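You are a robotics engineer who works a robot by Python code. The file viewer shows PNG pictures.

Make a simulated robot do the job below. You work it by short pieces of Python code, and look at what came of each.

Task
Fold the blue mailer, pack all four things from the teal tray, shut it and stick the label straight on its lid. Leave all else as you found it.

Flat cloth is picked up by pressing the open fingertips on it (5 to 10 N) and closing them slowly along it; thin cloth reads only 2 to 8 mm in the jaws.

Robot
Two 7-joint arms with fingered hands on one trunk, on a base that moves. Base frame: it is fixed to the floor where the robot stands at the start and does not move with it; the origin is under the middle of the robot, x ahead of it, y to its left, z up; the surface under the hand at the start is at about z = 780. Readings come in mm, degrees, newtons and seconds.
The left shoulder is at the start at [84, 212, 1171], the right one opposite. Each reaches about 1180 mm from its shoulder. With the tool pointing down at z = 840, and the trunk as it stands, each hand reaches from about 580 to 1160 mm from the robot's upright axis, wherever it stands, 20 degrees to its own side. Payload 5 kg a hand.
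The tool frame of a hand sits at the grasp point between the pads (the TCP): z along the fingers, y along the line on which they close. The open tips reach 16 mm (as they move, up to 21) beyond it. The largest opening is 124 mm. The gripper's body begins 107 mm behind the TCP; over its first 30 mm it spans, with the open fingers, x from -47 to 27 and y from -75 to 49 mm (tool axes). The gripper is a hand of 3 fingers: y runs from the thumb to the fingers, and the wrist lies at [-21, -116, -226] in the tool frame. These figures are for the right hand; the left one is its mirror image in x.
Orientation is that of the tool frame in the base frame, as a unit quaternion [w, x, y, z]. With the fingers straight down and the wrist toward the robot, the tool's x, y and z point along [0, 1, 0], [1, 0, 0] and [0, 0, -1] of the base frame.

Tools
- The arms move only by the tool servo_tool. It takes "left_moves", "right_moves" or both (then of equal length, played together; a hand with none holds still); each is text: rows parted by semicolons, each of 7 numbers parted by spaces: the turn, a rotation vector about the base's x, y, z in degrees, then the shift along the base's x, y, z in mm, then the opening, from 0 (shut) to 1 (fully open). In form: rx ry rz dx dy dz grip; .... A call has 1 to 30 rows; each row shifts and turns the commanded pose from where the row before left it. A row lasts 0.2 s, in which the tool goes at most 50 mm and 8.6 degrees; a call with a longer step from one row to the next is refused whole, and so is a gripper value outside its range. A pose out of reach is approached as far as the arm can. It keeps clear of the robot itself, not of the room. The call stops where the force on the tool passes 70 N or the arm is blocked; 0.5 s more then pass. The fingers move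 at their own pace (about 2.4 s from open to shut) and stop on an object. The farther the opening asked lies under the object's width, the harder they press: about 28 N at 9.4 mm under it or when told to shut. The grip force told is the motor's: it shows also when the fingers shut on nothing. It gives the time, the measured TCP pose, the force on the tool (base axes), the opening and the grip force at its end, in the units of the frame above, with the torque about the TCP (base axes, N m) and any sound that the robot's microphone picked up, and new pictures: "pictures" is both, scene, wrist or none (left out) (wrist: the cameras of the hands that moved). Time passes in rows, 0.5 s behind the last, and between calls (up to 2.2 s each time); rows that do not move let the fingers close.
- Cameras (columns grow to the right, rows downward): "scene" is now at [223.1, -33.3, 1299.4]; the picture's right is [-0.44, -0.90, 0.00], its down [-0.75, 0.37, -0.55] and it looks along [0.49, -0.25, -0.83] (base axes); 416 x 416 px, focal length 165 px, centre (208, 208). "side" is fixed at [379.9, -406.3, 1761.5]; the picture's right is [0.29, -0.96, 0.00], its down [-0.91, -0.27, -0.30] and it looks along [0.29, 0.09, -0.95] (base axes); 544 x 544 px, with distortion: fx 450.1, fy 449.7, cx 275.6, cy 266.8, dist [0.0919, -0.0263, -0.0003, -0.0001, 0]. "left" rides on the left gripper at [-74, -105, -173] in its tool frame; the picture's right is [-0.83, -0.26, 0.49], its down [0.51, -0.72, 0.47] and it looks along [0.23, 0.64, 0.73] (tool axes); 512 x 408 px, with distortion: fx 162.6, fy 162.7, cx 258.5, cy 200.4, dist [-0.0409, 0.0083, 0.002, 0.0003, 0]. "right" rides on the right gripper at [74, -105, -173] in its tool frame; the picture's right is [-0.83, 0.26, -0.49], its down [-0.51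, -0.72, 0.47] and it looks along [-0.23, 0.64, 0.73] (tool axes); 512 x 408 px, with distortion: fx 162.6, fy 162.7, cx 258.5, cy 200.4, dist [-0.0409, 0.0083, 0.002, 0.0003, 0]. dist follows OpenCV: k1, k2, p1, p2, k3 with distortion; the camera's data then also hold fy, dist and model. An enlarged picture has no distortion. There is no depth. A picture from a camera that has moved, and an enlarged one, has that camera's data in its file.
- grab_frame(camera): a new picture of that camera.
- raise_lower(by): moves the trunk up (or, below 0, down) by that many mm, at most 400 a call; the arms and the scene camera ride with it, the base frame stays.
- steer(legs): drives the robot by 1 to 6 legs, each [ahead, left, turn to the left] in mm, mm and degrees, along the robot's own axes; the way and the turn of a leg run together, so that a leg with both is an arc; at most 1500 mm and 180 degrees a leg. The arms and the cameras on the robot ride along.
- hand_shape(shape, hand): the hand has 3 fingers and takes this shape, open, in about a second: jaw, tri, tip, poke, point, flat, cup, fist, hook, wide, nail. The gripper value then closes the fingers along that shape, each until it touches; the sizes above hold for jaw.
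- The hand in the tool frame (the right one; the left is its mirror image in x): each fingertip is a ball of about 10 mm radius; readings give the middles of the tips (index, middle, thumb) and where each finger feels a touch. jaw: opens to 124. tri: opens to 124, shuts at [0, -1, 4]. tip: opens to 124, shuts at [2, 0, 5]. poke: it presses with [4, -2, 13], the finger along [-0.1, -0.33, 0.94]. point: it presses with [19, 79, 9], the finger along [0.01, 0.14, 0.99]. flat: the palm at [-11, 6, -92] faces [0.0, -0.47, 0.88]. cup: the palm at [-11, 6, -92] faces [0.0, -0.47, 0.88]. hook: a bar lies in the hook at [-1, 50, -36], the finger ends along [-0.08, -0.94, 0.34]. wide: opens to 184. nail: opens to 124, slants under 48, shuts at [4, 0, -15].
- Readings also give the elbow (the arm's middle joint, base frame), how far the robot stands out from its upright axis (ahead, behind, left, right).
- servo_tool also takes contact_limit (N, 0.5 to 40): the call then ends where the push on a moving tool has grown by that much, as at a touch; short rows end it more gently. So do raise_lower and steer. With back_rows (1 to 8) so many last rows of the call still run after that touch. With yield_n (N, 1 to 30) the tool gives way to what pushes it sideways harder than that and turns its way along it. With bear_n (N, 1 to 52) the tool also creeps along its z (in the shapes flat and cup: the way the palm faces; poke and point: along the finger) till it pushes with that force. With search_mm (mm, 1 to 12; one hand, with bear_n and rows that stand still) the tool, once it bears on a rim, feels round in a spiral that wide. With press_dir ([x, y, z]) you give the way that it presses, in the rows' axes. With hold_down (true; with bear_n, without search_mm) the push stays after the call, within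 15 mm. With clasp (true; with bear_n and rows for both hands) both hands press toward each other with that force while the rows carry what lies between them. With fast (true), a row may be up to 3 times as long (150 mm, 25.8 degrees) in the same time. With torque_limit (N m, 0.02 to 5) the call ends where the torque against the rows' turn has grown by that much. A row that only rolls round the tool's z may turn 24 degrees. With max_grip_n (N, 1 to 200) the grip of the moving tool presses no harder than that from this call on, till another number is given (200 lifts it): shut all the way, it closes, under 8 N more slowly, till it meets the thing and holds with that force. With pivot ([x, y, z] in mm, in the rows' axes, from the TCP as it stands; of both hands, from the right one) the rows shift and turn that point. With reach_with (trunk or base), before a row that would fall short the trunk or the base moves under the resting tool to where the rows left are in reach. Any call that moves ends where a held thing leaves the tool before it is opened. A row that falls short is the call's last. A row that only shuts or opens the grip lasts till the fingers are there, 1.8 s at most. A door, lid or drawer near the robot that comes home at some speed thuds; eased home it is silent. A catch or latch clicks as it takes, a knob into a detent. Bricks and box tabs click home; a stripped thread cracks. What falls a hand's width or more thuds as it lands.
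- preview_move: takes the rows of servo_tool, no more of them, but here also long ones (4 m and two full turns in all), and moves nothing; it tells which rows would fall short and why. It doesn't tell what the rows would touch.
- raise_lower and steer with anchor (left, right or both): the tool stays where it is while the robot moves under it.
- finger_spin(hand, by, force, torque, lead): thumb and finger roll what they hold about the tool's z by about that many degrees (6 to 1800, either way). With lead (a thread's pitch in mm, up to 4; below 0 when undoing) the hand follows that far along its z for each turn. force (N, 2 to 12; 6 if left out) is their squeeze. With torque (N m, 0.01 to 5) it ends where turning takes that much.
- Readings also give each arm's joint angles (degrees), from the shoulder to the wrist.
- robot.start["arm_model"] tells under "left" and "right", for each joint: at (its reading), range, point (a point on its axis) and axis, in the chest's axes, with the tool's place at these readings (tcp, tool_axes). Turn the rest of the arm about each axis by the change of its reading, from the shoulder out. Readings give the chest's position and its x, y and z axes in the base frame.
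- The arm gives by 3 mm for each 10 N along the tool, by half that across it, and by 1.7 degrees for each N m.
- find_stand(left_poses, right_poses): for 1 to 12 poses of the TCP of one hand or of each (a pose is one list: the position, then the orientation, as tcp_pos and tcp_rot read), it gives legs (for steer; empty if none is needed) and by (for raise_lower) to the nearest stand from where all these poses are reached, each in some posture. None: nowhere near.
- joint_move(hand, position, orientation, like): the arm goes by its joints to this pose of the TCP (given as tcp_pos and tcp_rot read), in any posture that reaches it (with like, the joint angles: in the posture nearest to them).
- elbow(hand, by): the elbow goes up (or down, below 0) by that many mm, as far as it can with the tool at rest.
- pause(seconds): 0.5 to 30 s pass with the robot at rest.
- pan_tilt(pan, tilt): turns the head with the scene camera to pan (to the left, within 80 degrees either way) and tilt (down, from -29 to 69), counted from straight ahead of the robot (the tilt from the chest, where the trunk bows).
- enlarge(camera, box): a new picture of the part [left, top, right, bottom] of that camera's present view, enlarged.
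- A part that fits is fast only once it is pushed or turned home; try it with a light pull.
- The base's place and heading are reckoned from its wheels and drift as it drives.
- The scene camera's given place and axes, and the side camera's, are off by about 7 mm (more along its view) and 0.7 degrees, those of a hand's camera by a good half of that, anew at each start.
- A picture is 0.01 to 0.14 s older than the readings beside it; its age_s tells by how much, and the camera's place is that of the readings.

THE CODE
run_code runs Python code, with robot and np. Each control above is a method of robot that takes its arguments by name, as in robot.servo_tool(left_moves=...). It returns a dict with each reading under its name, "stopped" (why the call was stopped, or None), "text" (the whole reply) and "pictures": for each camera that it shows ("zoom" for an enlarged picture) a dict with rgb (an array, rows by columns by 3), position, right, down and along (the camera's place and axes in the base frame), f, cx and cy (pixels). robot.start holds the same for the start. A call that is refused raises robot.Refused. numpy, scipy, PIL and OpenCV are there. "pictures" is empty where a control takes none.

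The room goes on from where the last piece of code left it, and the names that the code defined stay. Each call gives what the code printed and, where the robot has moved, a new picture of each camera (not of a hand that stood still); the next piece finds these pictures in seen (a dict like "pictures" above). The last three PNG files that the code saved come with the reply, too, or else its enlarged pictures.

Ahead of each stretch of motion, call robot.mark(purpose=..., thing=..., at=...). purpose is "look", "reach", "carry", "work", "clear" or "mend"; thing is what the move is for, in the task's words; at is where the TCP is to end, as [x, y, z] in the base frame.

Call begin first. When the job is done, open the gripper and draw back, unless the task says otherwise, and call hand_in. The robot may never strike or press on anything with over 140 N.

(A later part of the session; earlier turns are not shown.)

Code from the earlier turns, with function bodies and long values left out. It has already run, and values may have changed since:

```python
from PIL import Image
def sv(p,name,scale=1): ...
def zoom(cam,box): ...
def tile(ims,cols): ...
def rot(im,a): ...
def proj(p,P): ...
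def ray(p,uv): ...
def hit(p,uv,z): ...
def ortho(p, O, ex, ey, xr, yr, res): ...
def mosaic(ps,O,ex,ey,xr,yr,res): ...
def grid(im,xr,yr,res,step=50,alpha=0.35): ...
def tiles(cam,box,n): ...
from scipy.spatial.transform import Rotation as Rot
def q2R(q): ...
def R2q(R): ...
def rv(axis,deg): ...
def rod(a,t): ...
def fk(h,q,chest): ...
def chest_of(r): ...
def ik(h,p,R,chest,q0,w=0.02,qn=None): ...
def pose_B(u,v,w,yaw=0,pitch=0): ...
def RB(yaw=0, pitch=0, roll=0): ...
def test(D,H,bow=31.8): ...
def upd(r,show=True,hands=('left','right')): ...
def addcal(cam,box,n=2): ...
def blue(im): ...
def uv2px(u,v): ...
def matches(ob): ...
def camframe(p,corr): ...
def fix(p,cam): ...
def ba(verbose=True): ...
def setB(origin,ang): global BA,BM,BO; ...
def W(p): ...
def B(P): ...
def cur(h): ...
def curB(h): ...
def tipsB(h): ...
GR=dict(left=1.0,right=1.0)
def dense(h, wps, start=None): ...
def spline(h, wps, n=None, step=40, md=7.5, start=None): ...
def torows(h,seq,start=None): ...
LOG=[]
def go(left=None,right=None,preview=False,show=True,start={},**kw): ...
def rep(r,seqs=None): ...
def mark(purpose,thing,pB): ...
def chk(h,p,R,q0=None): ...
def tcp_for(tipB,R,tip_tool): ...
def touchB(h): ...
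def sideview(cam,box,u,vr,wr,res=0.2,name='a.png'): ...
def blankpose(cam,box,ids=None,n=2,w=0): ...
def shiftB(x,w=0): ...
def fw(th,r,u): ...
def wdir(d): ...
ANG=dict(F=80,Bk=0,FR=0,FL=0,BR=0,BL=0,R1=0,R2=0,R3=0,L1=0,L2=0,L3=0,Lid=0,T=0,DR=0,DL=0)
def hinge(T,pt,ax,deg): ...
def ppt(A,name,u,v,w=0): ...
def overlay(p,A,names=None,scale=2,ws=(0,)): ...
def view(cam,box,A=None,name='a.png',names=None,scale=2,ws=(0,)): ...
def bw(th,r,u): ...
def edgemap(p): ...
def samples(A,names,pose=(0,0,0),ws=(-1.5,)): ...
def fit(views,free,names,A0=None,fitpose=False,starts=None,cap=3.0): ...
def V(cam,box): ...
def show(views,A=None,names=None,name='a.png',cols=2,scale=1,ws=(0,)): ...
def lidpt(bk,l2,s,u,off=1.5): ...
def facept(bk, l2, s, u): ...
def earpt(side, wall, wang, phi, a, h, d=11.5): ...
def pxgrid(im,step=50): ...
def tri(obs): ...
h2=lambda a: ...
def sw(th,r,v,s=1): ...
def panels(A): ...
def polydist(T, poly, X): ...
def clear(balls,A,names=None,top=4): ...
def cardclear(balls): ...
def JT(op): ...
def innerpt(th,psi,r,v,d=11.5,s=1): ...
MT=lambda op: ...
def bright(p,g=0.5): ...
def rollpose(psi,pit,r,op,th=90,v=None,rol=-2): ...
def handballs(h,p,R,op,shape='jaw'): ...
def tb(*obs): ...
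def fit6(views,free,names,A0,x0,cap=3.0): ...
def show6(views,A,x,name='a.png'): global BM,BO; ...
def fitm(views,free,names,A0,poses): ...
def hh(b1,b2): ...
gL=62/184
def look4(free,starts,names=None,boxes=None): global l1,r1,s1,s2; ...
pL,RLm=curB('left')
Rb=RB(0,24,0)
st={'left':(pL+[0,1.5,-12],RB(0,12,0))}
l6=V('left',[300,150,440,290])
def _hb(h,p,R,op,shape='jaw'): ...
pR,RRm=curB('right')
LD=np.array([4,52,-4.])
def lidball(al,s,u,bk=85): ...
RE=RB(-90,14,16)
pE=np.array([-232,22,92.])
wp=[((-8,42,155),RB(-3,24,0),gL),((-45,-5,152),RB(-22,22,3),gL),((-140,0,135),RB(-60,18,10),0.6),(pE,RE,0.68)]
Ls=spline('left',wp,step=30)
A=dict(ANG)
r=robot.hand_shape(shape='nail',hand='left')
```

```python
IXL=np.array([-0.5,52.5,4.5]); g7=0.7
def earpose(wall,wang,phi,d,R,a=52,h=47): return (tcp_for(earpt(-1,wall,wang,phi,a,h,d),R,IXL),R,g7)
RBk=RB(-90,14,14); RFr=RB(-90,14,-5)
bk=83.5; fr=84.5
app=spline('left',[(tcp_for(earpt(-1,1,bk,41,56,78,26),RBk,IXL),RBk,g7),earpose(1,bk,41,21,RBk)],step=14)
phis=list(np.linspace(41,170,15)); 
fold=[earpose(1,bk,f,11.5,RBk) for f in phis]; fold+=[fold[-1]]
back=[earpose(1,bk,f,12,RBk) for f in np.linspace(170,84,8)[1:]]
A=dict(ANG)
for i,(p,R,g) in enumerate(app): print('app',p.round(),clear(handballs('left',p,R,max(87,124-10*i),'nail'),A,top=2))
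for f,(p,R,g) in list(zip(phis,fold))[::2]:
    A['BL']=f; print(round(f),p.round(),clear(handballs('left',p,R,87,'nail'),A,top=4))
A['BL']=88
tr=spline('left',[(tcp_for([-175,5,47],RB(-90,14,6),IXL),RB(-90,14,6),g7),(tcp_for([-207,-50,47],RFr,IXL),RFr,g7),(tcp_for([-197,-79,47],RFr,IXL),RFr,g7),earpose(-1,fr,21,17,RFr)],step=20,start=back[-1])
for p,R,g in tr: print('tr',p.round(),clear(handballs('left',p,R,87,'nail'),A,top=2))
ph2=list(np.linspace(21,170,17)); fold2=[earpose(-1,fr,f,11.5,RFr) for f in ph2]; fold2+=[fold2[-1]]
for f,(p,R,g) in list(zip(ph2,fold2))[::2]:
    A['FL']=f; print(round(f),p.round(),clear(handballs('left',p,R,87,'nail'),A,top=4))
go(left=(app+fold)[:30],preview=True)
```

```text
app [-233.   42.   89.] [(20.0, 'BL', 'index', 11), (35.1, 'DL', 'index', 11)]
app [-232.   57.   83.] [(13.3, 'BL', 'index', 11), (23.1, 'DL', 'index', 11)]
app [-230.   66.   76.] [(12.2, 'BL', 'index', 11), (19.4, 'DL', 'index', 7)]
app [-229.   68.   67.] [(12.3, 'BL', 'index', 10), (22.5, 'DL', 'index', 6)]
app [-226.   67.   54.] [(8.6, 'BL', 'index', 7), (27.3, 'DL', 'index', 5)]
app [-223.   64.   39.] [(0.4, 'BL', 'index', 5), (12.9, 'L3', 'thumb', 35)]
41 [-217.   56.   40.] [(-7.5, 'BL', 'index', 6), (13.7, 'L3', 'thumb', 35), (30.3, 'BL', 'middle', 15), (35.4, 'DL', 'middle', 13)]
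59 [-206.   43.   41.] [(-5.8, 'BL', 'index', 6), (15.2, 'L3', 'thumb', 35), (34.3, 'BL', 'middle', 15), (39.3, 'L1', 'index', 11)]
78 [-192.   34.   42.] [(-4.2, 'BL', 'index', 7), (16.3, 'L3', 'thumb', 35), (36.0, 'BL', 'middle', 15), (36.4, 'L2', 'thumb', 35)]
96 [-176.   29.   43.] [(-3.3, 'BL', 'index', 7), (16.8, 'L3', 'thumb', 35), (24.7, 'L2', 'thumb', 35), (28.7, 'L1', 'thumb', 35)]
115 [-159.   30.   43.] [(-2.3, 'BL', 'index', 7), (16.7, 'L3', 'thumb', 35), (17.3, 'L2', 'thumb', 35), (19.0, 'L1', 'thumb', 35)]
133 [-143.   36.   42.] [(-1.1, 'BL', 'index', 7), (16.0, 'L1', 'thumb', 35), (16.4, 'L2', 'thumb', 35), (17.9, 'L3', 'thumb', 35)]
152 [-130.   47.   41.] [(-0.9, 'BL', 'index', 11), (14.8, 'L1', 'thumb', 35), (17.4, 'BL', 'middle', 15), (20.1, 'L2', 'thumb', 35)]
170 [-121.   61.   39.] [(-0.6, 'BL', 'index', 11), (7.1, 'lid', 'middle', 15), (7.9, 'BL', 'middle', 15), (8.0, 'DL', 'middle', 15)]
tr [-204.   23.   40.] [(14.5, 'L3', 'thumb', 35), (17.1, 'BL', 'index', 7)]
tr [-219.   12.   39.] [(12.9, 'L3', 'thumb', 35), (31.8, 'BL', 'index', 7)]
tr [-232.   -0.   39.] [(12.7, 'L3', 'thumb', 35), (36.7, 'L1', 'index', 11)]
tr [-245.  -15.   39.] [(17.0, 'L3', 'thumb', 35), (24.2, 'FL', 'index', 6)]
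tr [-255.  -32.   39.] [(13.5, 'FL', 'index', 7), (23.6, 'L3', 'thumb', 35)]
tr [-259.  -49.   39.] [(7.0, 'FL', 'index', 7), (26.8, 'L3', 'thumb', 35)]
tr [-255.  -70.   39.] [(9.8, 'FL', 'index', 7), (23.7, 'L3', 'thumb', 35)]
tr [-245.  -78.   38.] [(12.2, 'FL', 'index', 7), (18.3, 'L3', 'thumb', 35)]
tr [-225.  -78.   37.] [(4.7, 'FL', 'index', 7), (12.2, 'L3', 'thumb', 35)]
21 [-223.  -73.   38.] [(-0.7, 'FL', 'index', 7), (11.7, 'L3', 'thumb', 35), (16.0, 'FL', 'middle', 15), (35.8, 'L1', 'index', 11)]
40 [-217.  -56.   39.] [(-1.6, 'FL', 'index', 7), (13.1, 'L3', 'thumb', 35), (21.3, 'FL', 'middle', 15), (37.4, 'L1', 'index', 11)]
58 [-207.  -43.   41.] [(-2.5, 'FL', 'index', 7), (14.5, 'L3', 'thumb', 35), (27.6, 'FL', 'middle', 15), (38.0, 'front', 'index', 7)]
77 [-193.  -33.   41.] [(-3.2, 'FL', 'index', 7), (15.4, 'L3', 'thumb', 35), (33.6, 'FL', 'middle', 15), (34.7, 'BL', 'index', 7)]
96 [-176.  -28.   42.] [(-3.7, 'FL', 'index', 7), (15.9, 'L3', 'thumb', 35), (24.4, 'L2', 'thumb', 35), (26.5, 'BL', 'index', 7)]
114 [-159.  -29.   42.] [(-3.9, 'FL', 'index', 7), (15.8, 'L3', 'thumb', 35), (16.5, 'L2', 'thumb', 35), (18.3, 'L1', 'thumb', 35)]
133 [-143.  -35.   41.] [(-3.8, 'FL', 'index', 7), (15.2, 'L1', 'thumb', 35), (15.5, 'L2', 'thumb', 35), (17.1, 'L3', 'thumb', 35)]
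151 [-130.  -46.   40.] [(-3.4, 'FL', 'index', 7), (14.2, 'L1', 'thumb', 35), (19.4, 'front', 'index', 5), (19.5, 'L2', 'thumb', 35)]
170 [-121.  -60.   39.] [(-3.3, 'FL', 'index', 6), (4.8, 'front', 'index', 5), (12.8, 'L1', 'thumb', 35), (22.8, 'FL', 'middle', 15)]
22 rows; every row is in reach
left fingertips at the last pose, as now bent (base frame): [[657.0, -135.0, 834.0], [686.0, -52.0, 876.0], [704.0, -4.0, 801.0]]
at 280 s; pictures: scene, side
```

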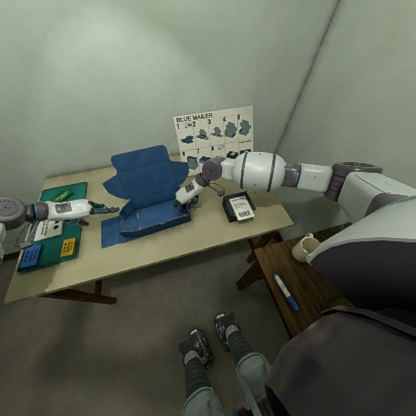

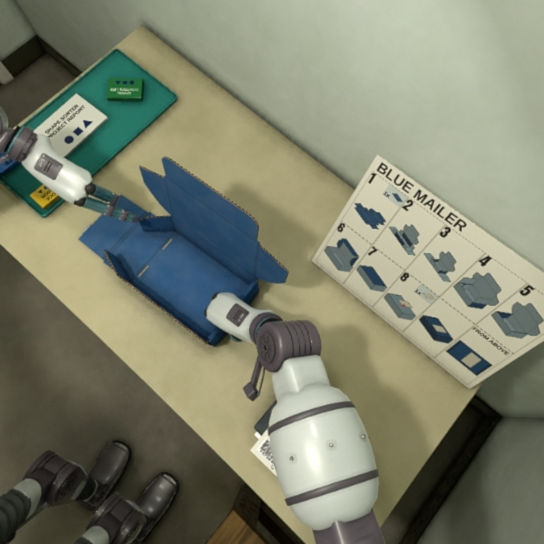

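```python
Rf=lambda f: RB(-90,14,np.interp(f,[41,100,170],[3,6,12]))
app=spline('left',[(tcp_for(earpt(-1,1,bk,41,56,80,26),Rf(41),IXL),Rf(41),g7),earpose(1,bk,41,21,Rf(41))],step=14)
fold=[earpose(1,bk,f,11.5,Rf(f)) for f in np.linspace(41,171,15)]; fold+=[fold[-1]]
back=[earpose(1,bk,f,12,Rf(f)) for f in np.linspace(171,84,8)[1:]]
mark('work','back left ear of the mailer',fold[-1][0])
r=go(left=app+fold); print(touchB('left')); rep(r,('right',))
if not r['stopped']:
    Rg=lambda f: RB(-90,14,np.interp(f,[21,100,170],[0,-4,-11]))
    tr=spline('left',[(tcp_for([-175,5,47],RB(-90,14,3),IXL),RB(-90,14,3),g7),(tcp_for([-210,-50,47],Rg(21),IXL),Rg(21),g7),(tcp_for([-199,-79,47],Rg(21),IXL),Rg(21),g7),earpose(-1,fr,21,18,Rg(21))],step=20,start=back[-1])
    mark('reach','front left ear of the mailer',tr[-1][0])
    r=go(left=back+tr)
look4(['F','Bk','Lid','FL','BL'],[{'BL':88},{'BL':78}],boxes=dict(side=[60,170,310,420],scene=[80,135,220,275],left=[100,60,420,315]))
```

```text
t 286.0 stopped: None
  | left_touch: [[7.1, 59.2, 14.2], -, -]
  | right_touch: [[10.8, 8.1, 9.1], [-15.0, 4.8, 3.3], [0.0, -4.1, 3.4]]
  | left joints allow a turn about the tool's z of: [130.0, -210.0]
left tcpB [-120.7   60.6   38.7] err [-0.2 -1.9 -0.4] 0.4deg F [-0.7 -1.4  0.7] T [ 0.02 -0.02 -0.05] open 91.7 gf 0.1
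   tips [[-66.7, 61.9, 45.7], [-138.5, 61.6, 94.7], [-172.5, 61.8, 21.1]] tool [[0.0, 54.1, 6.2], [12.9, -4.0, -57.2], [0.1, -54.5, 4.9]]
   q [60.2, 41.9, -59.6, 86.4, 103.4, -53.4, -79.6] elbowB [-485. -353.  292.]
[array([-60.2,  70.4,  40.7])]
t 286.0 stopped: None
  | left_touch: [[7.1, 59.2, 14.2], -, -]
  | right_touch: [[10.8, 8.1, 9.1], [-15.0, 4.8, 3.3], [0.0, -4.1, 3.4]]
  | left joints allow a turn about the tool's z of: [130.0, -210.0]
right tcpB [118.7 -13.3  15.9]  F [ 1.3  2.9 18.1] T [-0.16  0.23 -0.11] open 6.1 gf 28.3
   tips [[107.6, -20.8, 12.4], [106.4, 1.7, 15.1], [131.6, -12.4, 11.9]] tool [[7.9, 10.6, 4.2], [-14.8, 12.3, 3.3], [-0.9, -13.2, 2.6]]
   q [57.1, 51.5, -65.2, 102.5, 88.7, -46.2, -52.3] elbowB [ 586. -293.  314.]
t 290.2 stopped: None
  | right_touch: [[11.2, 8.4, 9.3], [-14.2, 4.6, 3.3], [-0.5, -4.0, 3.2]]
  | left joints allow a turn about the tool's z of: [130.0, -50.0]
left tcpB [-224.3  -79.3   37.2] err [ 0.8 -0.1  0.1] 0.5deg F [-0.2 -0.4  1.1] T [ 0.01  0.04 -0.02] open 85.7 gf 0.0
   tips [[-171.6, -79.4, 45.9], [-242.0, -66.9, 91.9], [-275.9, -79.0, 19.3]] tool [[-0.1, 53.2, 4.3], [12.9, -4.0, -57.2], [0.1, -54.5, 4.9]]
   q [53.0, 57.2, -57.8, 96.6, 113.5, -60.3, -81.5] elbowB [-568. -449.  332.]
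fit {'F': 87.2, 'Bk': 84.7, 'Lid': -3.2, 'FL': 20.5, 'BL': 89.0} [ 0.66 -0.56 -0.05] cost 1.25
at 290 s; pictures: scene, left, side, a.png
```

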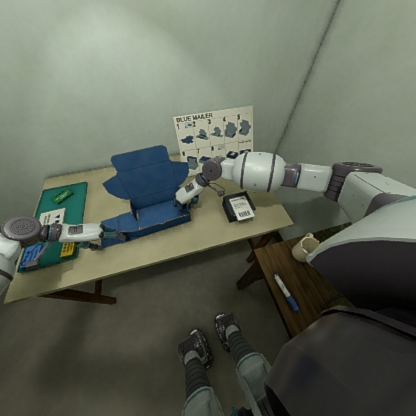

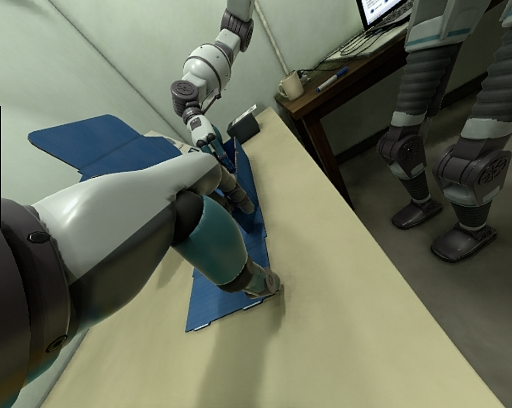

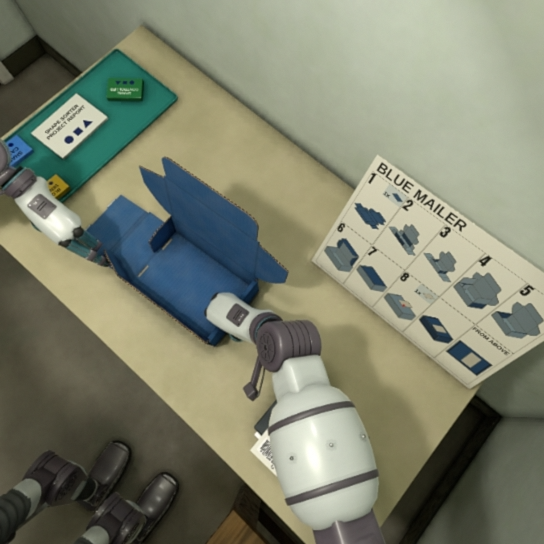

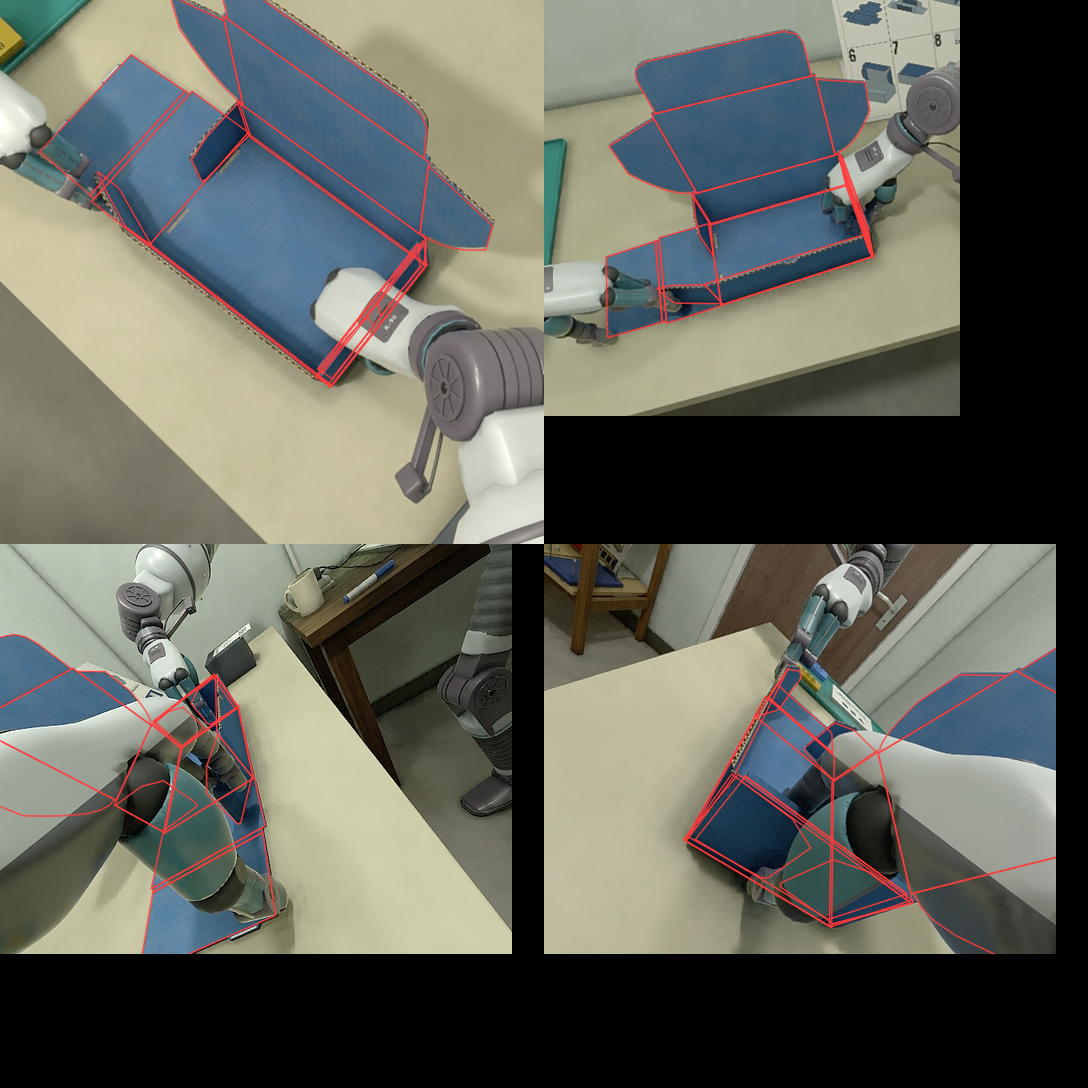

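```python
import re
def getv(t,k):
    m=re.search(k+r': (\[.*?\]+|[-\d.]+)\n',t+'\n'); return eval(m.group(1)) if m else None
for i,t in enumerate(LOG):
    p=getv(t,'right_tcp_pos'); q=getv(t,'right_tcp_rot')
    if p and p[2]<900 and getv(t,'clock')<180:
        R=BM.T@Rot.from_quat([q[1],q[2],q[3],q[0]]).as_matrix()
        yaw=np.degrees(np.arctan2(-R[0,1],R[1,1])); pit=np.degrees(np.arcsin(R[2,1])); rol=np.degrees(np.arctan2(R[2,0],-R[2,2]))
        ft=getv(t,'right_fingertips'); th=B(p)+R@np.array(ft[2])
        tl=[l for l in t.split('\n') if l.startswith('right_touch')]
        print(i,getv(t,'clock'),'ypr',np.round([yaw,pit,rol]),'thumb',th.round(1),ft[2],'op',getv(t,'right_opening'),'F',(BM.T@np.array(getv(t,'right_wrist_force'))).round(1),tl[0][13:] if tl else '', 'STOP' if 'stopped' in t else '')
for rol in(10,): 
    R=RB(90,20,rol); print(np.degrees(np.arctan2(R[2,0],-R[2,2])))
```

```text
0 29.3 ypr [ 6. 15.  0.] thumb [  71.2 -188.3   66.6] [3.0, -31.0, -16.4] op 40.4 F [ 0.5 -0.1 -0.7]  
1 31.2 ypr [ 6. 15.  0.] thumb [  71.2 -188.8   66.4] [3.0, -31.0, -16.4] op 40.4 F [-0.9 -0.2 -0.2]  STOP
2 34.2 ypr [ 6.  4. -0.] thumb [  70.2 -181.5   18.3] [2.7, -33.1, -16.8] op 44.4 F [0.1 0.3 1. ]  
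3 36.1 ypr [ 6.  4. -0.] thumb [  70.4 -181.7    9.2] [3.6, -34.1, -16.9] op 45.7 F [-0.1  0.4  1. ] [[7.6, 27.9, -3.7], -, -] STOP
4 37.0 ypr [6. 6. 0.] thumb [  69.6 -181.4    8.6] [3.6, -34.1, -16.9] op 45.8 F [ 0.  -0.4  1. ] [-, -, [2.5, -35.0, -5.3]] 
5 38.4 ypr [6. 6. 0.] thumb [  70.2 -175.8    9. ] [3.0, -32.7, -17.0] op 44.8 F [-0.5 -1.2 -0.2] [-, -, [0.5, -28.1, -6.5]] STOP
6 40.2 ypr [ 6. 10. -0.] thumb [  72.1 -175.5   11. ] [0.3, -43.4, -0.6] op 66.8 F [ 0.  -0.3  0.3]  
7 43.0 ypr [ 6. 14. -0.] thumb [  71.7 -179.4   14.6] [0.9, -38.8, -9.0] op 57.2 F [-0.5 -0.3  0.8]  
8 44.8 ypr [ 6. 14. -0.] thumb [  72.5 -180.6    9.2] [0.9, -38.8, -9.0] op 57.2 F [0.9 0.2 1.6] [-, -, [-4.2, -35.4, 3.0]] STOP
9 46.8 ypr [ 6. 14. -0.] thumb [  70.4 -171.8   10. ] [0.9, -38.8, -9.0] op 57.3 F [ 1.2 -2.4  2.8] [-, -, [-3.7, -35.8, 4.2]] STOP
10 49.1 ypr [ 6. 12.  0.] thumb [  70.1 -169.2   24.2] [0.9, -38.8, -9.0] op 56.9 F [ 0.2  0.3 -0.5]  
11 50.2 ypr [ 6. 23.  0.] thumb [  61.4 -175.9   13. ] [0.9, -38.8, -9.0] op 56.9 F [ 0.9 -0.   0.5]  
12 51.9 ypr [ 6. 23.  0.] thumb [  60.9 -176.     8.7] [0.9, -38.8, -9.0] op 57.1 F [1.4 0.2 2.1] [-, -, [-0.7, -39.4, 2.7]] STOP
13 53.4 ypr [ 6. 23.  0.] thumb [  59.6 -173.1    8.8] [2.1, -39.8, -9.0] op 56.9 F [ 0.3 -2.5  1.6] [-, -, [-0.2, -37.3, 3.1]] STOP
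14 56.6 ypr [ 7. 23. -0.] thumb [  61.5 -168.    28. ] [1.0, -39.0, -9.4] op 57.0 F [ 2.8 -4.4 -3.6] [-, -, [6.2, -35.3, 2.2]] 
15 59.8 ypr [ 6. 23.  0.] thumb [  55.3 -139.5   68. ] [2.1, -39.4, -8.5] op 57.1 F [ 1.1 -3.9 -1.3] [-, -, [-2.4, -35.7, 3.0]] 
16 62.0 ypr [ 6. 23.  0.] thumb [ 47.8 -78.5  81.2] [2.1, -39.4, -8.5] op 57.1 F [ 0.1 -2.8  0.8] [-, -, [-2.3, -36.3, 3.9]] 
17 63.2 ypr [ 6. 23.  0.] thumb [  53.5 -113.3   81.8] [1.6, -39.7, -8.9] op 57.1 F [ 0.4 -1.  -0.4] [-, -, [-3.4, -36.2, 3.9]] 
18 65.2 ypr [ 6. 23.  0.] thumb [ 45.7 -46.1  57.1] [0.0, -39.7, -9.0] op 56.9 F [ 1.3 -2.6  5. ] [-, -, [-3.8, -36.3, 3.9]] 
19 66.9 ypr [ 6. 23. -0.] thumb [  56.5 -109.1   73.7] [0.0, -39.7, -9.0] op 57.2 F [-0.1 -0.3 -0.8] [-, -, [-0.1, -29.6, -6.3]] 
20 70.5 ypr [ 7. -4.  0.] thumb [-67.1 179.6  97.9] [2.9, -33.3, -16.2] op 45.1 F [ 0.3 -0.8  0.6]  
21 74.5 ypr [ 8. -7. -0.] thumb [-103.4  300.1   26.6] [2.9, -33.3, -16.2] op 45.1 F [-0.1  0.5  0. ]  
22 75.9 ypr [ 7. -7.  0.] thumb [-102.5  297.9   27.7] [2.9, -33.3, -16.2] op 45.1 F [ 0.5 -0.2 -0.4]  
23 78.5 ypr [ 8. -7.  0.] thumb [-104.3  300.9   16.5] [2.9, -33.3, -16.2] op 45.1 F [-1.2 -0.3  1.8] [[9.8, 26.7, -4.7], -, -] STOP
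24 80.2 ypr [ 7. -7. -0.] thumb [-103.9  296.4   18.4] [2.9, -33.3, -16.2] op 44.5 F [0.5 1.7 2.5] [[7.5, 28.6, -3.3], -, -] STOP
25 84.5 ypr [ 8. -7.  0.] thumb [-102.2  287.    65.5] [2.9, -33.3, -16.2] op 42.9 F [ 0.1  0.  -0.6]  
26 86.0 ypr [ 8. -7.  0.] thumb [-104.7  300.3   24.5] [2.9, -33.3, -16.2] op 44.4 F [ 0.3 -0.1  0.1]  
27 88.3 ypr [ 8. -7.  0.] thumb [-104.6  302.    16.1] [2.9, -33.3, -16.2] op 45.2 F [ 0.2 -1.4  0.7] [[8.5, 27.2, -4.2], -, -] STOP
28 90.4 ypr [ 7. -7.  0.] thumb [-101.7  291.    16.9] [2.9, -33.3, -16.2] op 46.5 F [0.3 4.9 1.4] [[-0.4, 28.4, -5.9], -, -] 
29 93.8 ypr [ 7. -7.  0.] thumb [-102.   287.5   47. ] [2.9, -33.3, -16.2] op 45.1 F [0.5 5.3 0. ] [[-2.9, 26.4, -6.3], -, -] 
31 101.4 ypr [34. -6.  0.] thumb [-42.6 309.9  21. ] [2.9, -33.3, -16.2] op 45.4 F [ 0.3  1.1 -1.1]  
32 104.3 ypr [34. -6.  0.] thumb [-42.3 308.3  15.7] [2.9, -33.3, -16.2] op 45.2 F [ 0.2 -0.5  2.1] [[8.0, 27.7, -4.6], -, -] STOP
33 106.5 ypr [34. -6.  0.] thumb [-40.6 299.3  16.2] [2.9, -33.3, -16.2] op 46.7 F [-1.2  5.6  1.9] [[6.1, 30.3, -5.1], -, -] 
37 127.2 ypr [96. -8. -0.] thumb [20.8 19.5 65.9] [2.9, -33.3, -16.2] op 47.0 F [-1.4  2.1  1. ] [[7.9, 29.5, -3.1], -, -] 
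38 128.7 ypr [96. -7.  0.] thumb [23.7  7.5 57.7] [2.9, -33.3, -16.2] op 44.8 F [-1.2  5.8 11.4] [[8.3, 26.9, -6.3], -, -] 
39 133.0 ypr [95. 12. 12.] thumb [281.8 116.   27.1] [0.0, -54.5, 4.3] op 85.5 F [-0.9 -0.1  0.2]  
40 137.6 ypr [ 94.  12. -25.] thumb [187.2  39.6  30.4] [-1.2, -51.3, 4.1] op 88.2 F [0.3 0.4 0.6] [[12.9, 54.9, -22.3], -, [10.0, -53.2, 0.5]] 
41 138.6 ypr [ 92.  12. -17.] thumb [202.5  51.3  32.2] [-0.2, -53.4, 3.3] op 86.4 F [0.  0.5 0.9] [[13.0, 56.3, -22.7], -, -] STOP
42 140.3 ypr [92. 12.  8.] thumb [282.5  96.   15.9] [-0.2, -53.4, 3.3] op 86.9 F [0.7 0.1 0. ]  
43 142.1 ypr [92. 12.  8.] thumb [283.   97.4  14.9] [-0.2, -53.4, 3.3] op 86.9 F [ 0.3 -0.3  0.6]  
44 144.7 ypr [92. 12.  8.] thumb [283.2  96.4  15.1] [-0.2, -53.4, 3.3] op 86.9 F [-1.   1.2 -0.2]  
45 146.0 ypr [92. 12.  8.] thumb [282.6  94.3  14.1] [-0.2, -53.4, 3.3] op 86.9 F [-0.8 -0.2  0. ]  
46 149.0 ypr [ 92.  12. -14.] thumb [253.9  17.1  29.3] [-0.7, -54.9, 4.2] op 88.2 F [ 0.8 -0.4 -0.3] [[4.3, 66.8, -13.8], -, -] 
47 150.9 ypr [ 92.  12. -18.] thumb [191.5  26.7  25.8] [-0.7, -54.9, 4.2] op 90.3 F [ 1.3 -0.8 -0.3] [[-7.4, 58.6, 13.9], -, -] 
48 153.2 ypr [ 92.  12. -18.] thumb [178.   44.9  21.8] [-0.7, -54.9, 4.2] op 90.8 F [-0.4 -0.9 -0.7] [[-7.1, 59.2, 13.8], -, -] 
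49 156.4 ypr [27. 14. -0.] thumb [ 233.5 -245.    19.6] [-0.7, -54.9, 4.2] op 89.7 F [0.6 0.6 0.2]  
50 158.7 ypr [49. 12. -0.] thumb [ 235.6 -143.7   24.3] [-0.7, -54.9, 4.2] op 87.6 F [1.5 0.3 0.2] [[5.5, 67.1, -12.5], -, -] 
51 160.7 ypr [88. 12. -0.] thumb [ 182.8 -107.3   22.3] [-0.7, -54.9, 4.2] op 88.1 F [-0.4  0.   0.5] [[3.3, 59.0, 14.9], -, -] 
52 162.9 ypr [110.  19.   1.] thumb [296.3 -15.5  18.7] [1.4, -39.1, -9.6] op 56.0 F [0.2 0.6 0.7]  
53 165.1 ypr [110.  19.   0.] thumb [295.6 -12.4   9.5] [1.4, -39.1, -9.6] op 57.0 F [-0.  -0.4  0.8] [-, -, [-2.9, -35.1, 4.3]] STOP
54 167.0 ypr [110.  19.   0.] thumb [289.7 -13.6   8.3] [2.8, -40.0, -7.8] op 56.8 F [ 6.8 -0.3  5.3] [-, -, [-0.9, -36.4, 3.1]] 
55 171.3 ypr [110.  19.   0.] thumb [268.8 -13.4  82. ] [0.6, -38.7, -9.0] op 56.9 F [ 3.  -0.3  0.4] [-, -, [-1.6, -34.8, 2.1]] 
9.999999999999998
at 290 s; pictures: none, as the robot has not moved
```

```python
fr=85
fold2=[earpose(-1,fr,f,11.5,Rg(f)) for f in np.linspace(21,171,17)]; fold2+=[fold2[-1]]
back2=[earpose(-1,fr,f,12,Rg(f)) for f in np.linspace(171,84,8)[1:]]
mark('work','front left ear of the mailer',fold2[-1][0])
r=go(left=fold2); print(touchB('left'))
THL=np.array([-1,-39,-9.]); RN=RB(-108,19,0); gN=0.46
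pN=tcp_for([-296,-10,19],RN,THL)
if not r['stopped']:
    tr=spline('left',[(back2[-1][0]+[-40,2,4],RB(-97,16,-1),gN),(pN+[-1,0,12],RN,gN),(pN,RN,gN)],step=18,start=back2[-1])
    mark('reach','left side panel of the mailer',pN)
    r=go(left=back2+tr)
look4(['F','Bk','Lid','FL','BL'],[{'FL':88},{'FL':78}],boxes=dict(side=[60,170,310,420],scene=[80,135,220,275],left=[130,100,410,323]))
l6=V('left',[200,240,340,350]); show([l6],name='b.png',scale=2,ws=(0,-3))
```

```text
t 294.0 stopped: None
  | left_touch: [[-8.2, 54.8, 7.5], -, -]
  | right_touch: [[11.4, 8.1, 8.8], [-14.7, 5.2, 3.0], [-0.2, -5.0, 4.4]]
  | left joints allow a turn about the tool's z of: [130.0, -210.0]
left tcpB [-120.   -59.5   38.1] err [ 0.5  0.8 -0.4] 0.4deg F [-1.   0.7 -1. ] T [-0.    0.04  0.03] open 88.7 gf 0.0
   tips [[-67.0, -60.8, 46.5], [-137.1, -35.8, 89.1], [-171.6, -60.7, 20.1]] tool [[-0.7, 53.4, 5.1], [12.9, -4.0, -57.2], [0.1, -54.5, 4.9]]
   q [60.1, 45.4, -63.4, 91.3, 110.9, -66.4, -68.0] elbowB [-510. -369.  299.]
[array([-65.4, -68.7,  45.9])]
t 296.9 stopped: None
  | right_touch: [[10.7, 7.9, 9.5], [-15.1, 4.8, 2.7], [0.5, -3.7, 3.7]]
  | left joints allow a turn about the tool's z of: [90.0, -80.0]
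left tcpB [-258.7  -21.8   22.3] err [-0.8 -0.4 -0.9] 0.4deg F [-0.7 -1.1  0.6] T [ 0.01 -0.01 -0.02] open 57.1 gf 0.1
   tips [[-227.3, -33.8, 41.2], [-276.0, -2.9, 75.2], [-296.3, -10.1, 17.6]] tool [[-1.6, 37.8, -7.0], [12.9, -4.0, -57.2], [-0.5, -38.8, -8.3]]
   q [61.2, 45.6, -59.0, 72.6, 118.5, -84.8, -102.0] elbowB [-508. -368.  311.]
fit {'F': 87.3, 'Bk': 84.7, 'Lid': -3.3, 'FL': 86.8, 'BL': 87.2} [-0.46  0.17  0.07] cost 1.27
at 297 s; pictures: scene, left, side, a.png
```

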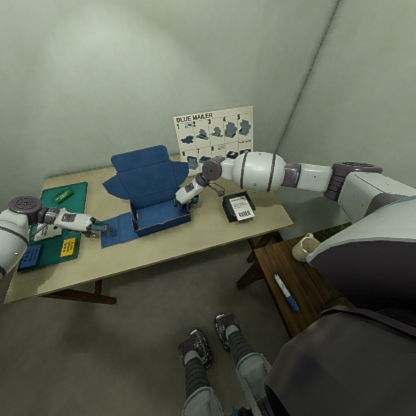

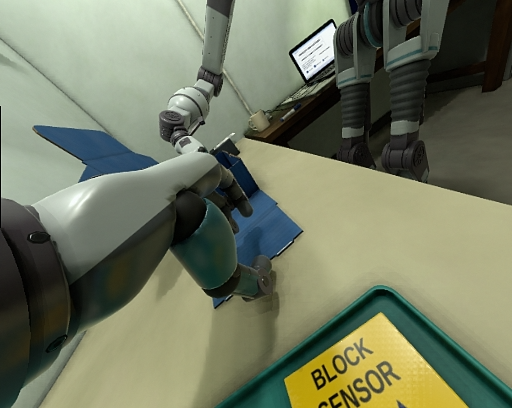

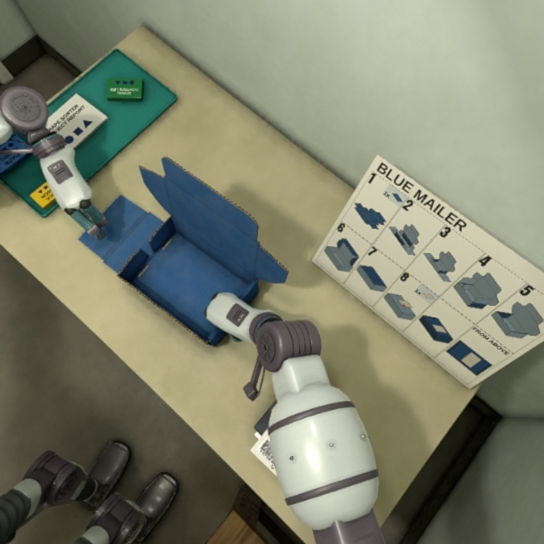

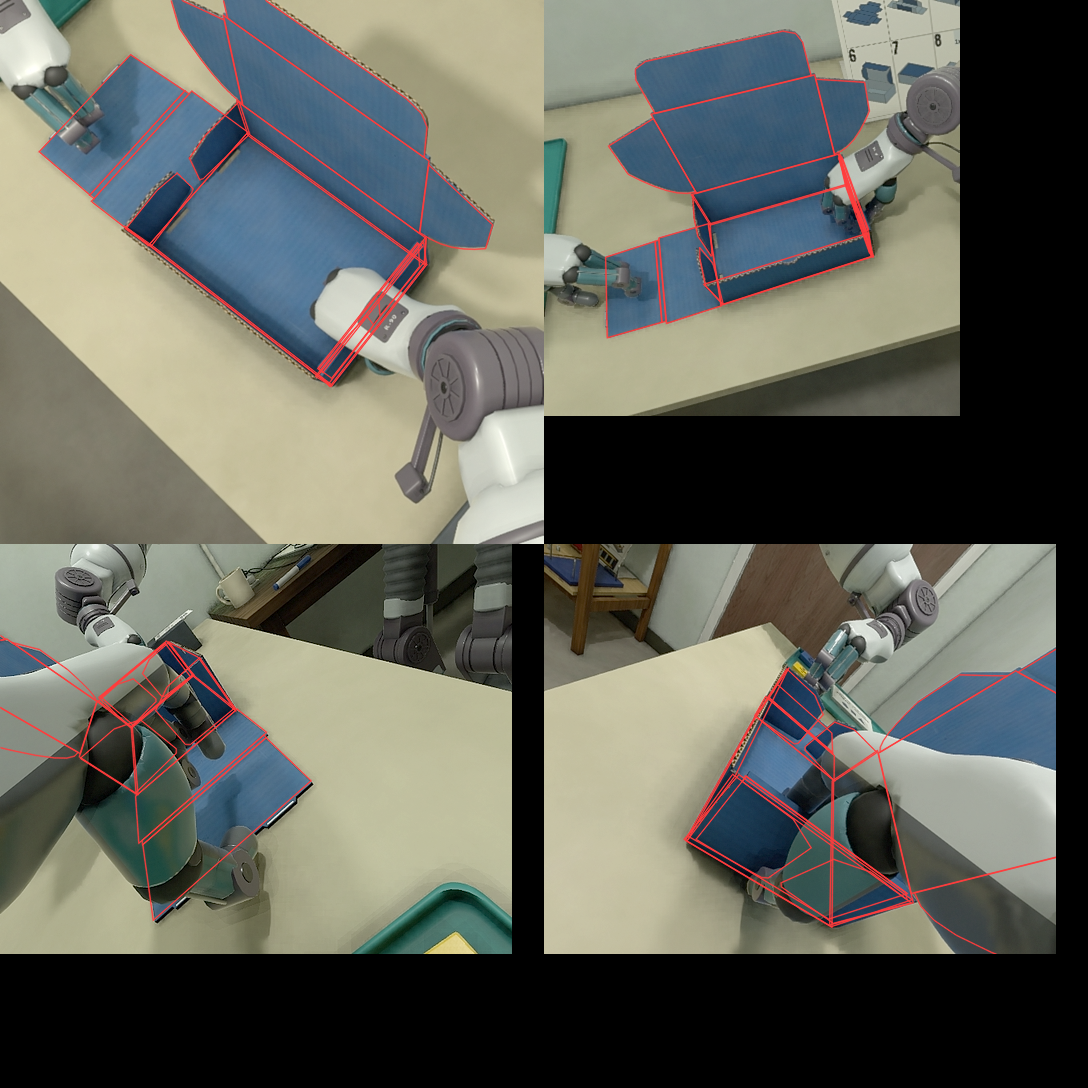

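```python
pL,_=curB('left')
mark('work','left side panel of the mailer',pL+[6,0,-9])
r=go(left=dense('left',[(pL+[0.5,0,-5],RN,gN,2.5),(pL+[0.5,0,-13],RN,gN,1.3)]),contact_limit=2.5); print(touchB('left'))
pL,_=curB('left')
r=go(left=[(pL,curB('left')[1],gN)]*8,bear_n=7,press_dir=wdir([1,0,0])); print(touchB('left'))
l6=V('left',[225,245,325,325]); s6=V('scene',[82,205,122,245]); Image.fromarray(tile([bright(v,0.7)['rgb'] for v in(l6,s6)],2)).save('b.png')
```

```text
t 299.1 stopped: stopped in row 9 (left hand): the force on the tool changed by as much as was asked; the commanded pose now lies on the row's line, as far along as the tool got
  | right_touch: [[11.4, 7.8, 8.7], [-15.7, 5.4, 2.8], [0.3, -4.5, 4.1]]
  | left joints allow a turn about the tool's z of: [90.0, -80.0]
  | stopped in row 9 (left hand): the force on the tool changed by as much as was asked; the commanded pose now lies on the row's line, as far along as the tool got
left tcpB [-256.8  -21.5   14.5] err [1.  0.1 5.2] 0.4deg F [-0.1  1.  -0.2] T [-0.01  0.02  0.04] open 56.8 gf 0.1
   tips [[-225.4, -33.4, 33.3], [-273.7, -2.2, 67.4], [-295.1, -10.5, 10.7]] tool [[-1.6, 37.8, -7.0], [12.9, -4.0, -57.2], [-1.4, -39.0, -9.2]]
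   q [61.1, 44.9, -59.1, 71.6, 118.0, -84.9, -102.2] elbowB [-506. -361.  305.]
None
t 301.1 stopped: None
  | left_mean force: [1.59, 2.62, 1.26]
  | left_touch: [-, -, [2.5, -37.7, 4.3]]
  | right_mean force: [1.06, -2.13, 18.17]
  | right_touch: [[10.9, 7.5, 8.8], [-14.7, 4.7, 3.3], [-0.7, -4.6, 4.3]]
  | left joints allow a turn about the tool's z of: [90.0, -240.0]
left tcpB [-249.2  -20.9   14. ] err [ 7.5  0.6 -0.5] 0.4deg F [-6.7  0.2  1.5] T [0.01 0.15 0.07] open 56.8 gf 0.0
   tips [[-217.7, -32.7, 32.6], [-266.1, -1.7, 67.0], [-290.1, -9.8, 9.3]] tool [[-1.6, 37.8, -7.0], [12.9, -4.0, -57.2], [-2.0, -41.6, -8.9]]
   q [60.9, 44.7, -59.1, 72.5, 117.4, -84.1, -101.2] elbowB [-504. -359.  305.]
[array([-281.2,   -8. ,   -2. ])]
at 301 s; pictures: scene, left, side, b.png
```

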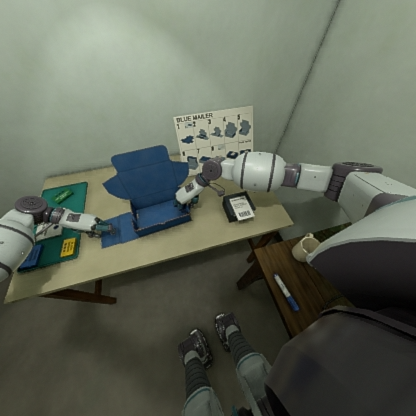

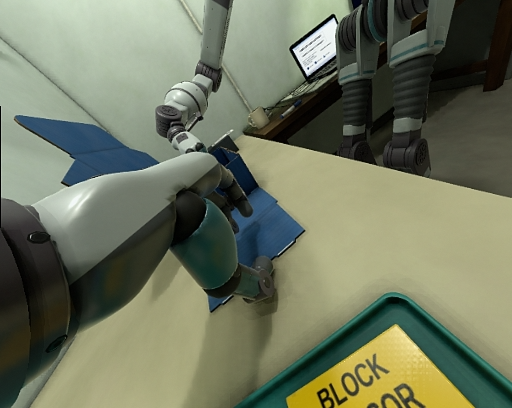

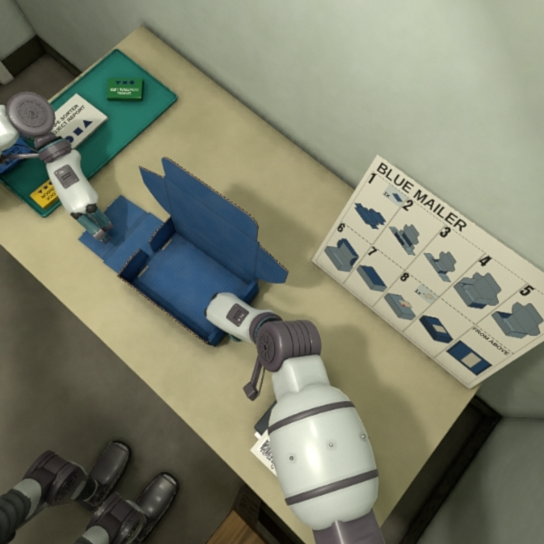

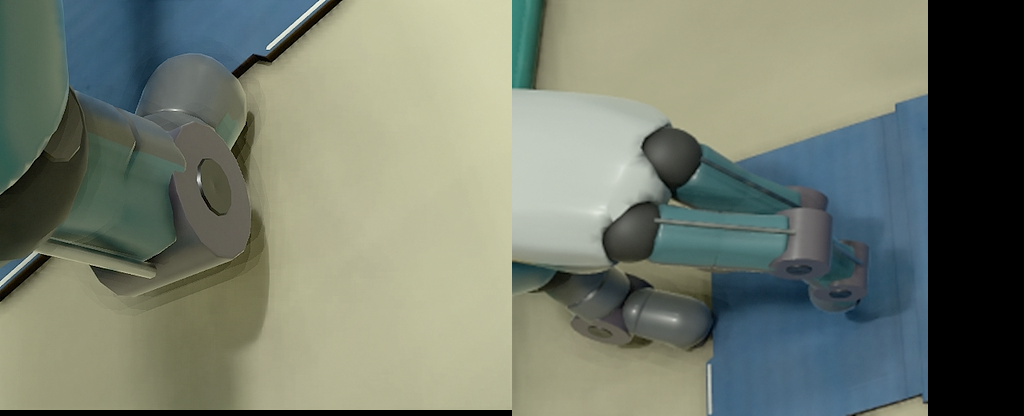

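```python
pL,RLm=curB('left')
inc=[0.7,1,1.5,2,2.5,3,3.5]+[4.2]*14; hs=np.cumsum(inc); Lr=161.3
seq=[(pL+[Lr-np.sqrt(Lr**2-h**2),0,h],RLm,gN) for h in hs]
mark('work','left side panel of the mailer',seq[-1][0])
r=go(left=seq,bear_n=5.5,press_dir=wdir([1,0,0])); print(touchB('left'))
look4(['F','Bk','FL','BL','L1','LP'],[{'L1':26,'LP':2},{'L1':15,'LP':22},{'L1':0,'LP':0},{'L1':5,'LP':42}],boxes=dict(side=[60,170,310,420],scene=[80,135,220,275],left=[130,100,410,323]))
```

```text
t 305.7 stopped: None
  | right_touch: [[10.9, 7.8, 9.7], [-15.3, 5.3, 2.9], [0.0, -5.1, 4.0]]
  | left joints allow a turn about the tool's z of: [100.0, -240.0]
left tcpB [-229.2  -22.    87.5] err [ 2.6 -1.1  0.5] 0.4deg F [ 1.1  0.4 -0.1] T [-0.03 -0.    0.  ] open 57.1 gf 0.1
   tips [[-197.8, -33.9, 106.3], [-246.2, -2.7, 140.4], [-267.7, -10.8, 84.4]] tool [[-1.6, 37.8, -7.0], [12.9, -4.0, -57.2], [-1.3, -39.0, -9.9]]
   q [62.8, 46.9, -56.6, 80.6, 118.3, -84.9, -93.3] elbowB [-519. -367.  324.]
None
fit {'F': 86.9, 'Bk': 84.9, 'FL': 86.8, 'BL': 87.4, 'L1': 2.0, 'LP': -3.1} [ 0.2  -0.05  0.06] cost 1.25
at 306 s; pictures: scene, left, side, a.png
```

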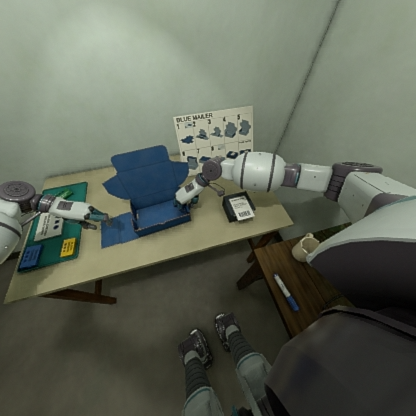

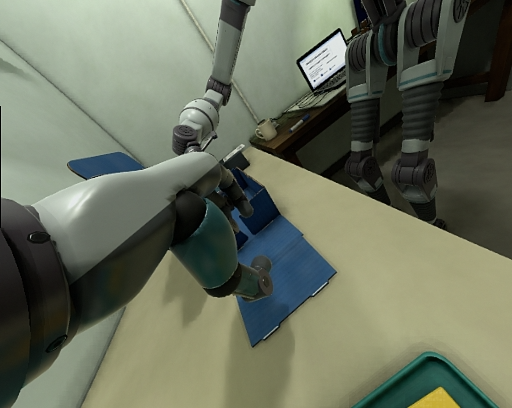

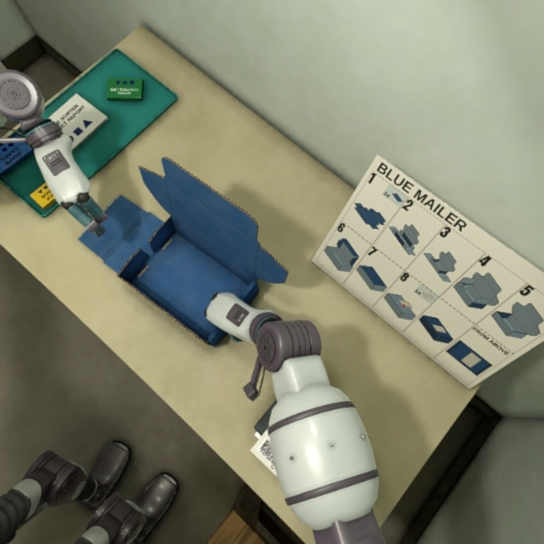

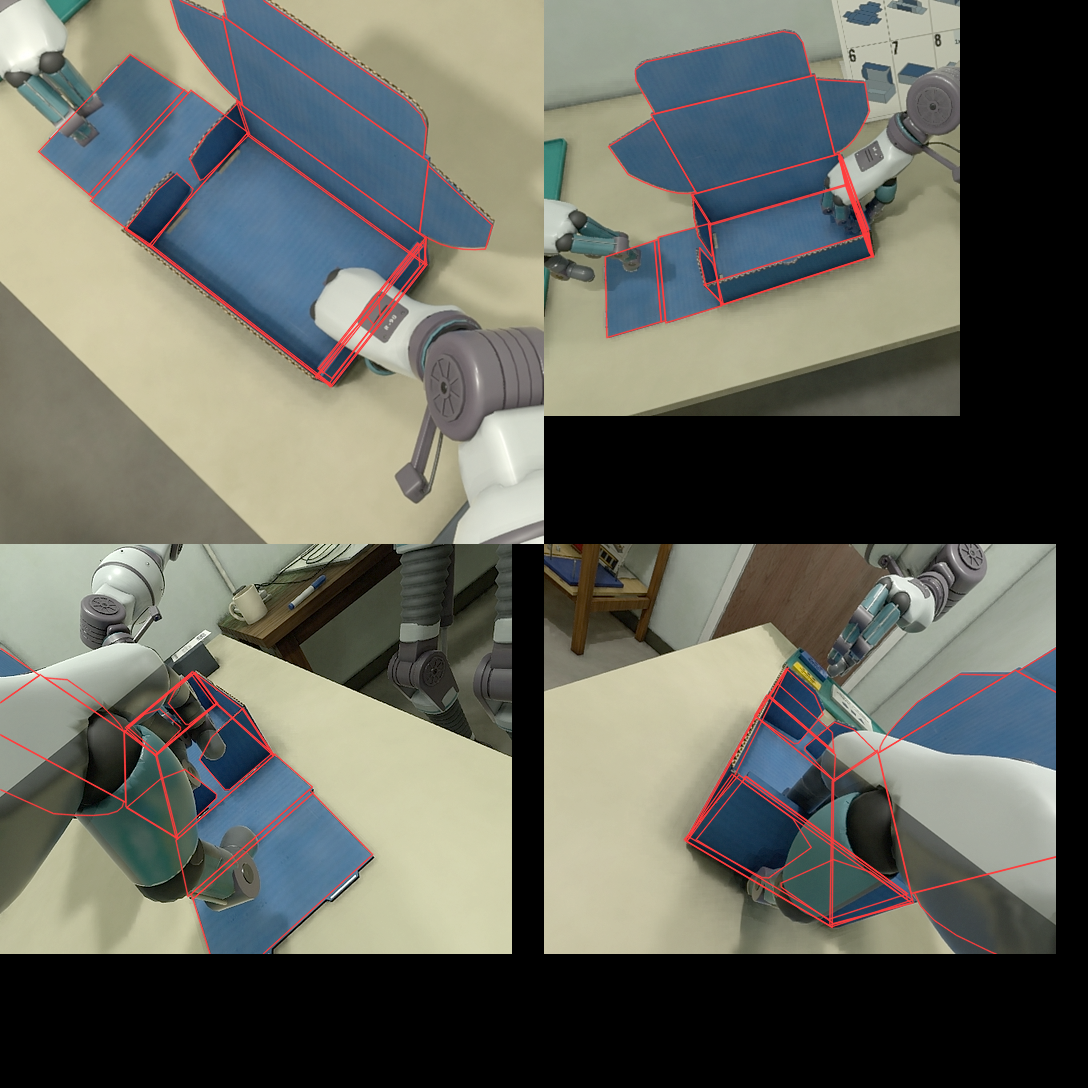

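```python
pN=tcp_for([-295.5,-10,15],RN,THL)
mark('mend','left side panel of the mailer',pN)
r=go(left=spline('left',[(pN+[-3,0,25],RN,gN),(pN,RN,gN)],step=18),show=False)
pL,_=curB('left'); print(tipsB('left')[2].round(1))
t=tipsB('left')[2]; p0=pL+[-295-t[0],-10-t[1],7.0-t[2]]
r=go(left=dense('left',[(p0,RN,gN,2.2)])+[(p0,RN,gN)]*2); print(touchB('left'))
pL,_=curB('left')
r=go(left=[(pL,curB('left')[1],gN)]*9,bear_n=9,press_dir=wdir([1,0,0])); print(touchB('left'))
l6=V('left',[235,255,295,303]); s6=V('scene',[88,212,118,242]); Image.fromarray(tile([bright(v,0.7)['rgb'] for v in(l6,s6)],2)).save('b.png')
```

```text
[-296.1   -8.9   14.9]
t 308.9 stopped: None
  | left_mean force: [0.94, 0.65, 4.3]
  | left_touch: [-, -, [2.6, -35.0, 2.7]]
  | right_mean force: [1.89, -1.68, 18.16]
  | right_touch: [[10.9, 7.8, 9.3], [-15.6, 4.5, 2.9], [0.0, -4.9, 4.1]]
  | left joints allow a turn about the tool's z of: [90.0, -80.0]
left tcpB [-256.6  -20.9   12.3] err [-0.1  0.4  1.8] 0.2deg F [-0.8  1.4  4.1] T [0.07 0.12 0.  ] open 56.4 gf 0.1
   tips [[-225.2, -32.8, 31.2], [-273.8, -1.8, 65.2], [-294.9, -9.2, 9.0]] tool [[-1.6, 37.8, -7.0], [12.9, -4.0, -57.2], [-0.8, -38.9, -9.8]]
   q [59.9, 44.5, -57.3, 71.6, 116.9, -85.3, -102.2] elbowB [-502. -367.  301.]
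[array([-286.5,   -8.4,   -1.6])]
t 311.0 stopped: None
  | left_mean force: [1.76, 3.46, 7.4]
  | left_touch: [-, -, [2.4, -38.5, 4.1]]
  | right_mean force: [1.82, -1.97, 17.69]
  | right_touch: [[10.9, 8.4, 9.3], [-14.7, 4.6, 2.7], [-0.2, -5.2, 4.4]]
  | left joints allow a turn about the tool's z of: [90.0, -240.0]
left tcpB [-249.7  -20.9   14.5] err [ 6.9 -0.   2.2] 0.6deg F [-6.8  0.4  9.9] T [0.11 0.42 0.1 ] open 56.9 gf 0.1
   tips [[-218.1, -32.8, 33.0], [-266.4, -2.0, 67.6], [-289.6, -10.0, 9.3]] tool [[-1.6, 37.8, -7.0], [12.9, -4.0, -57.2], [-1.9, -40.9, -8.0]]
   q [59.9, 44.4, -57.3, 72.8, 116.3, -84.6, -100.9] elbowB [-502. -367.  301.]
[array([-282.5,   -7.7,   -1.4])]
at 311 s; pictures: scene, left, side, b.png
```

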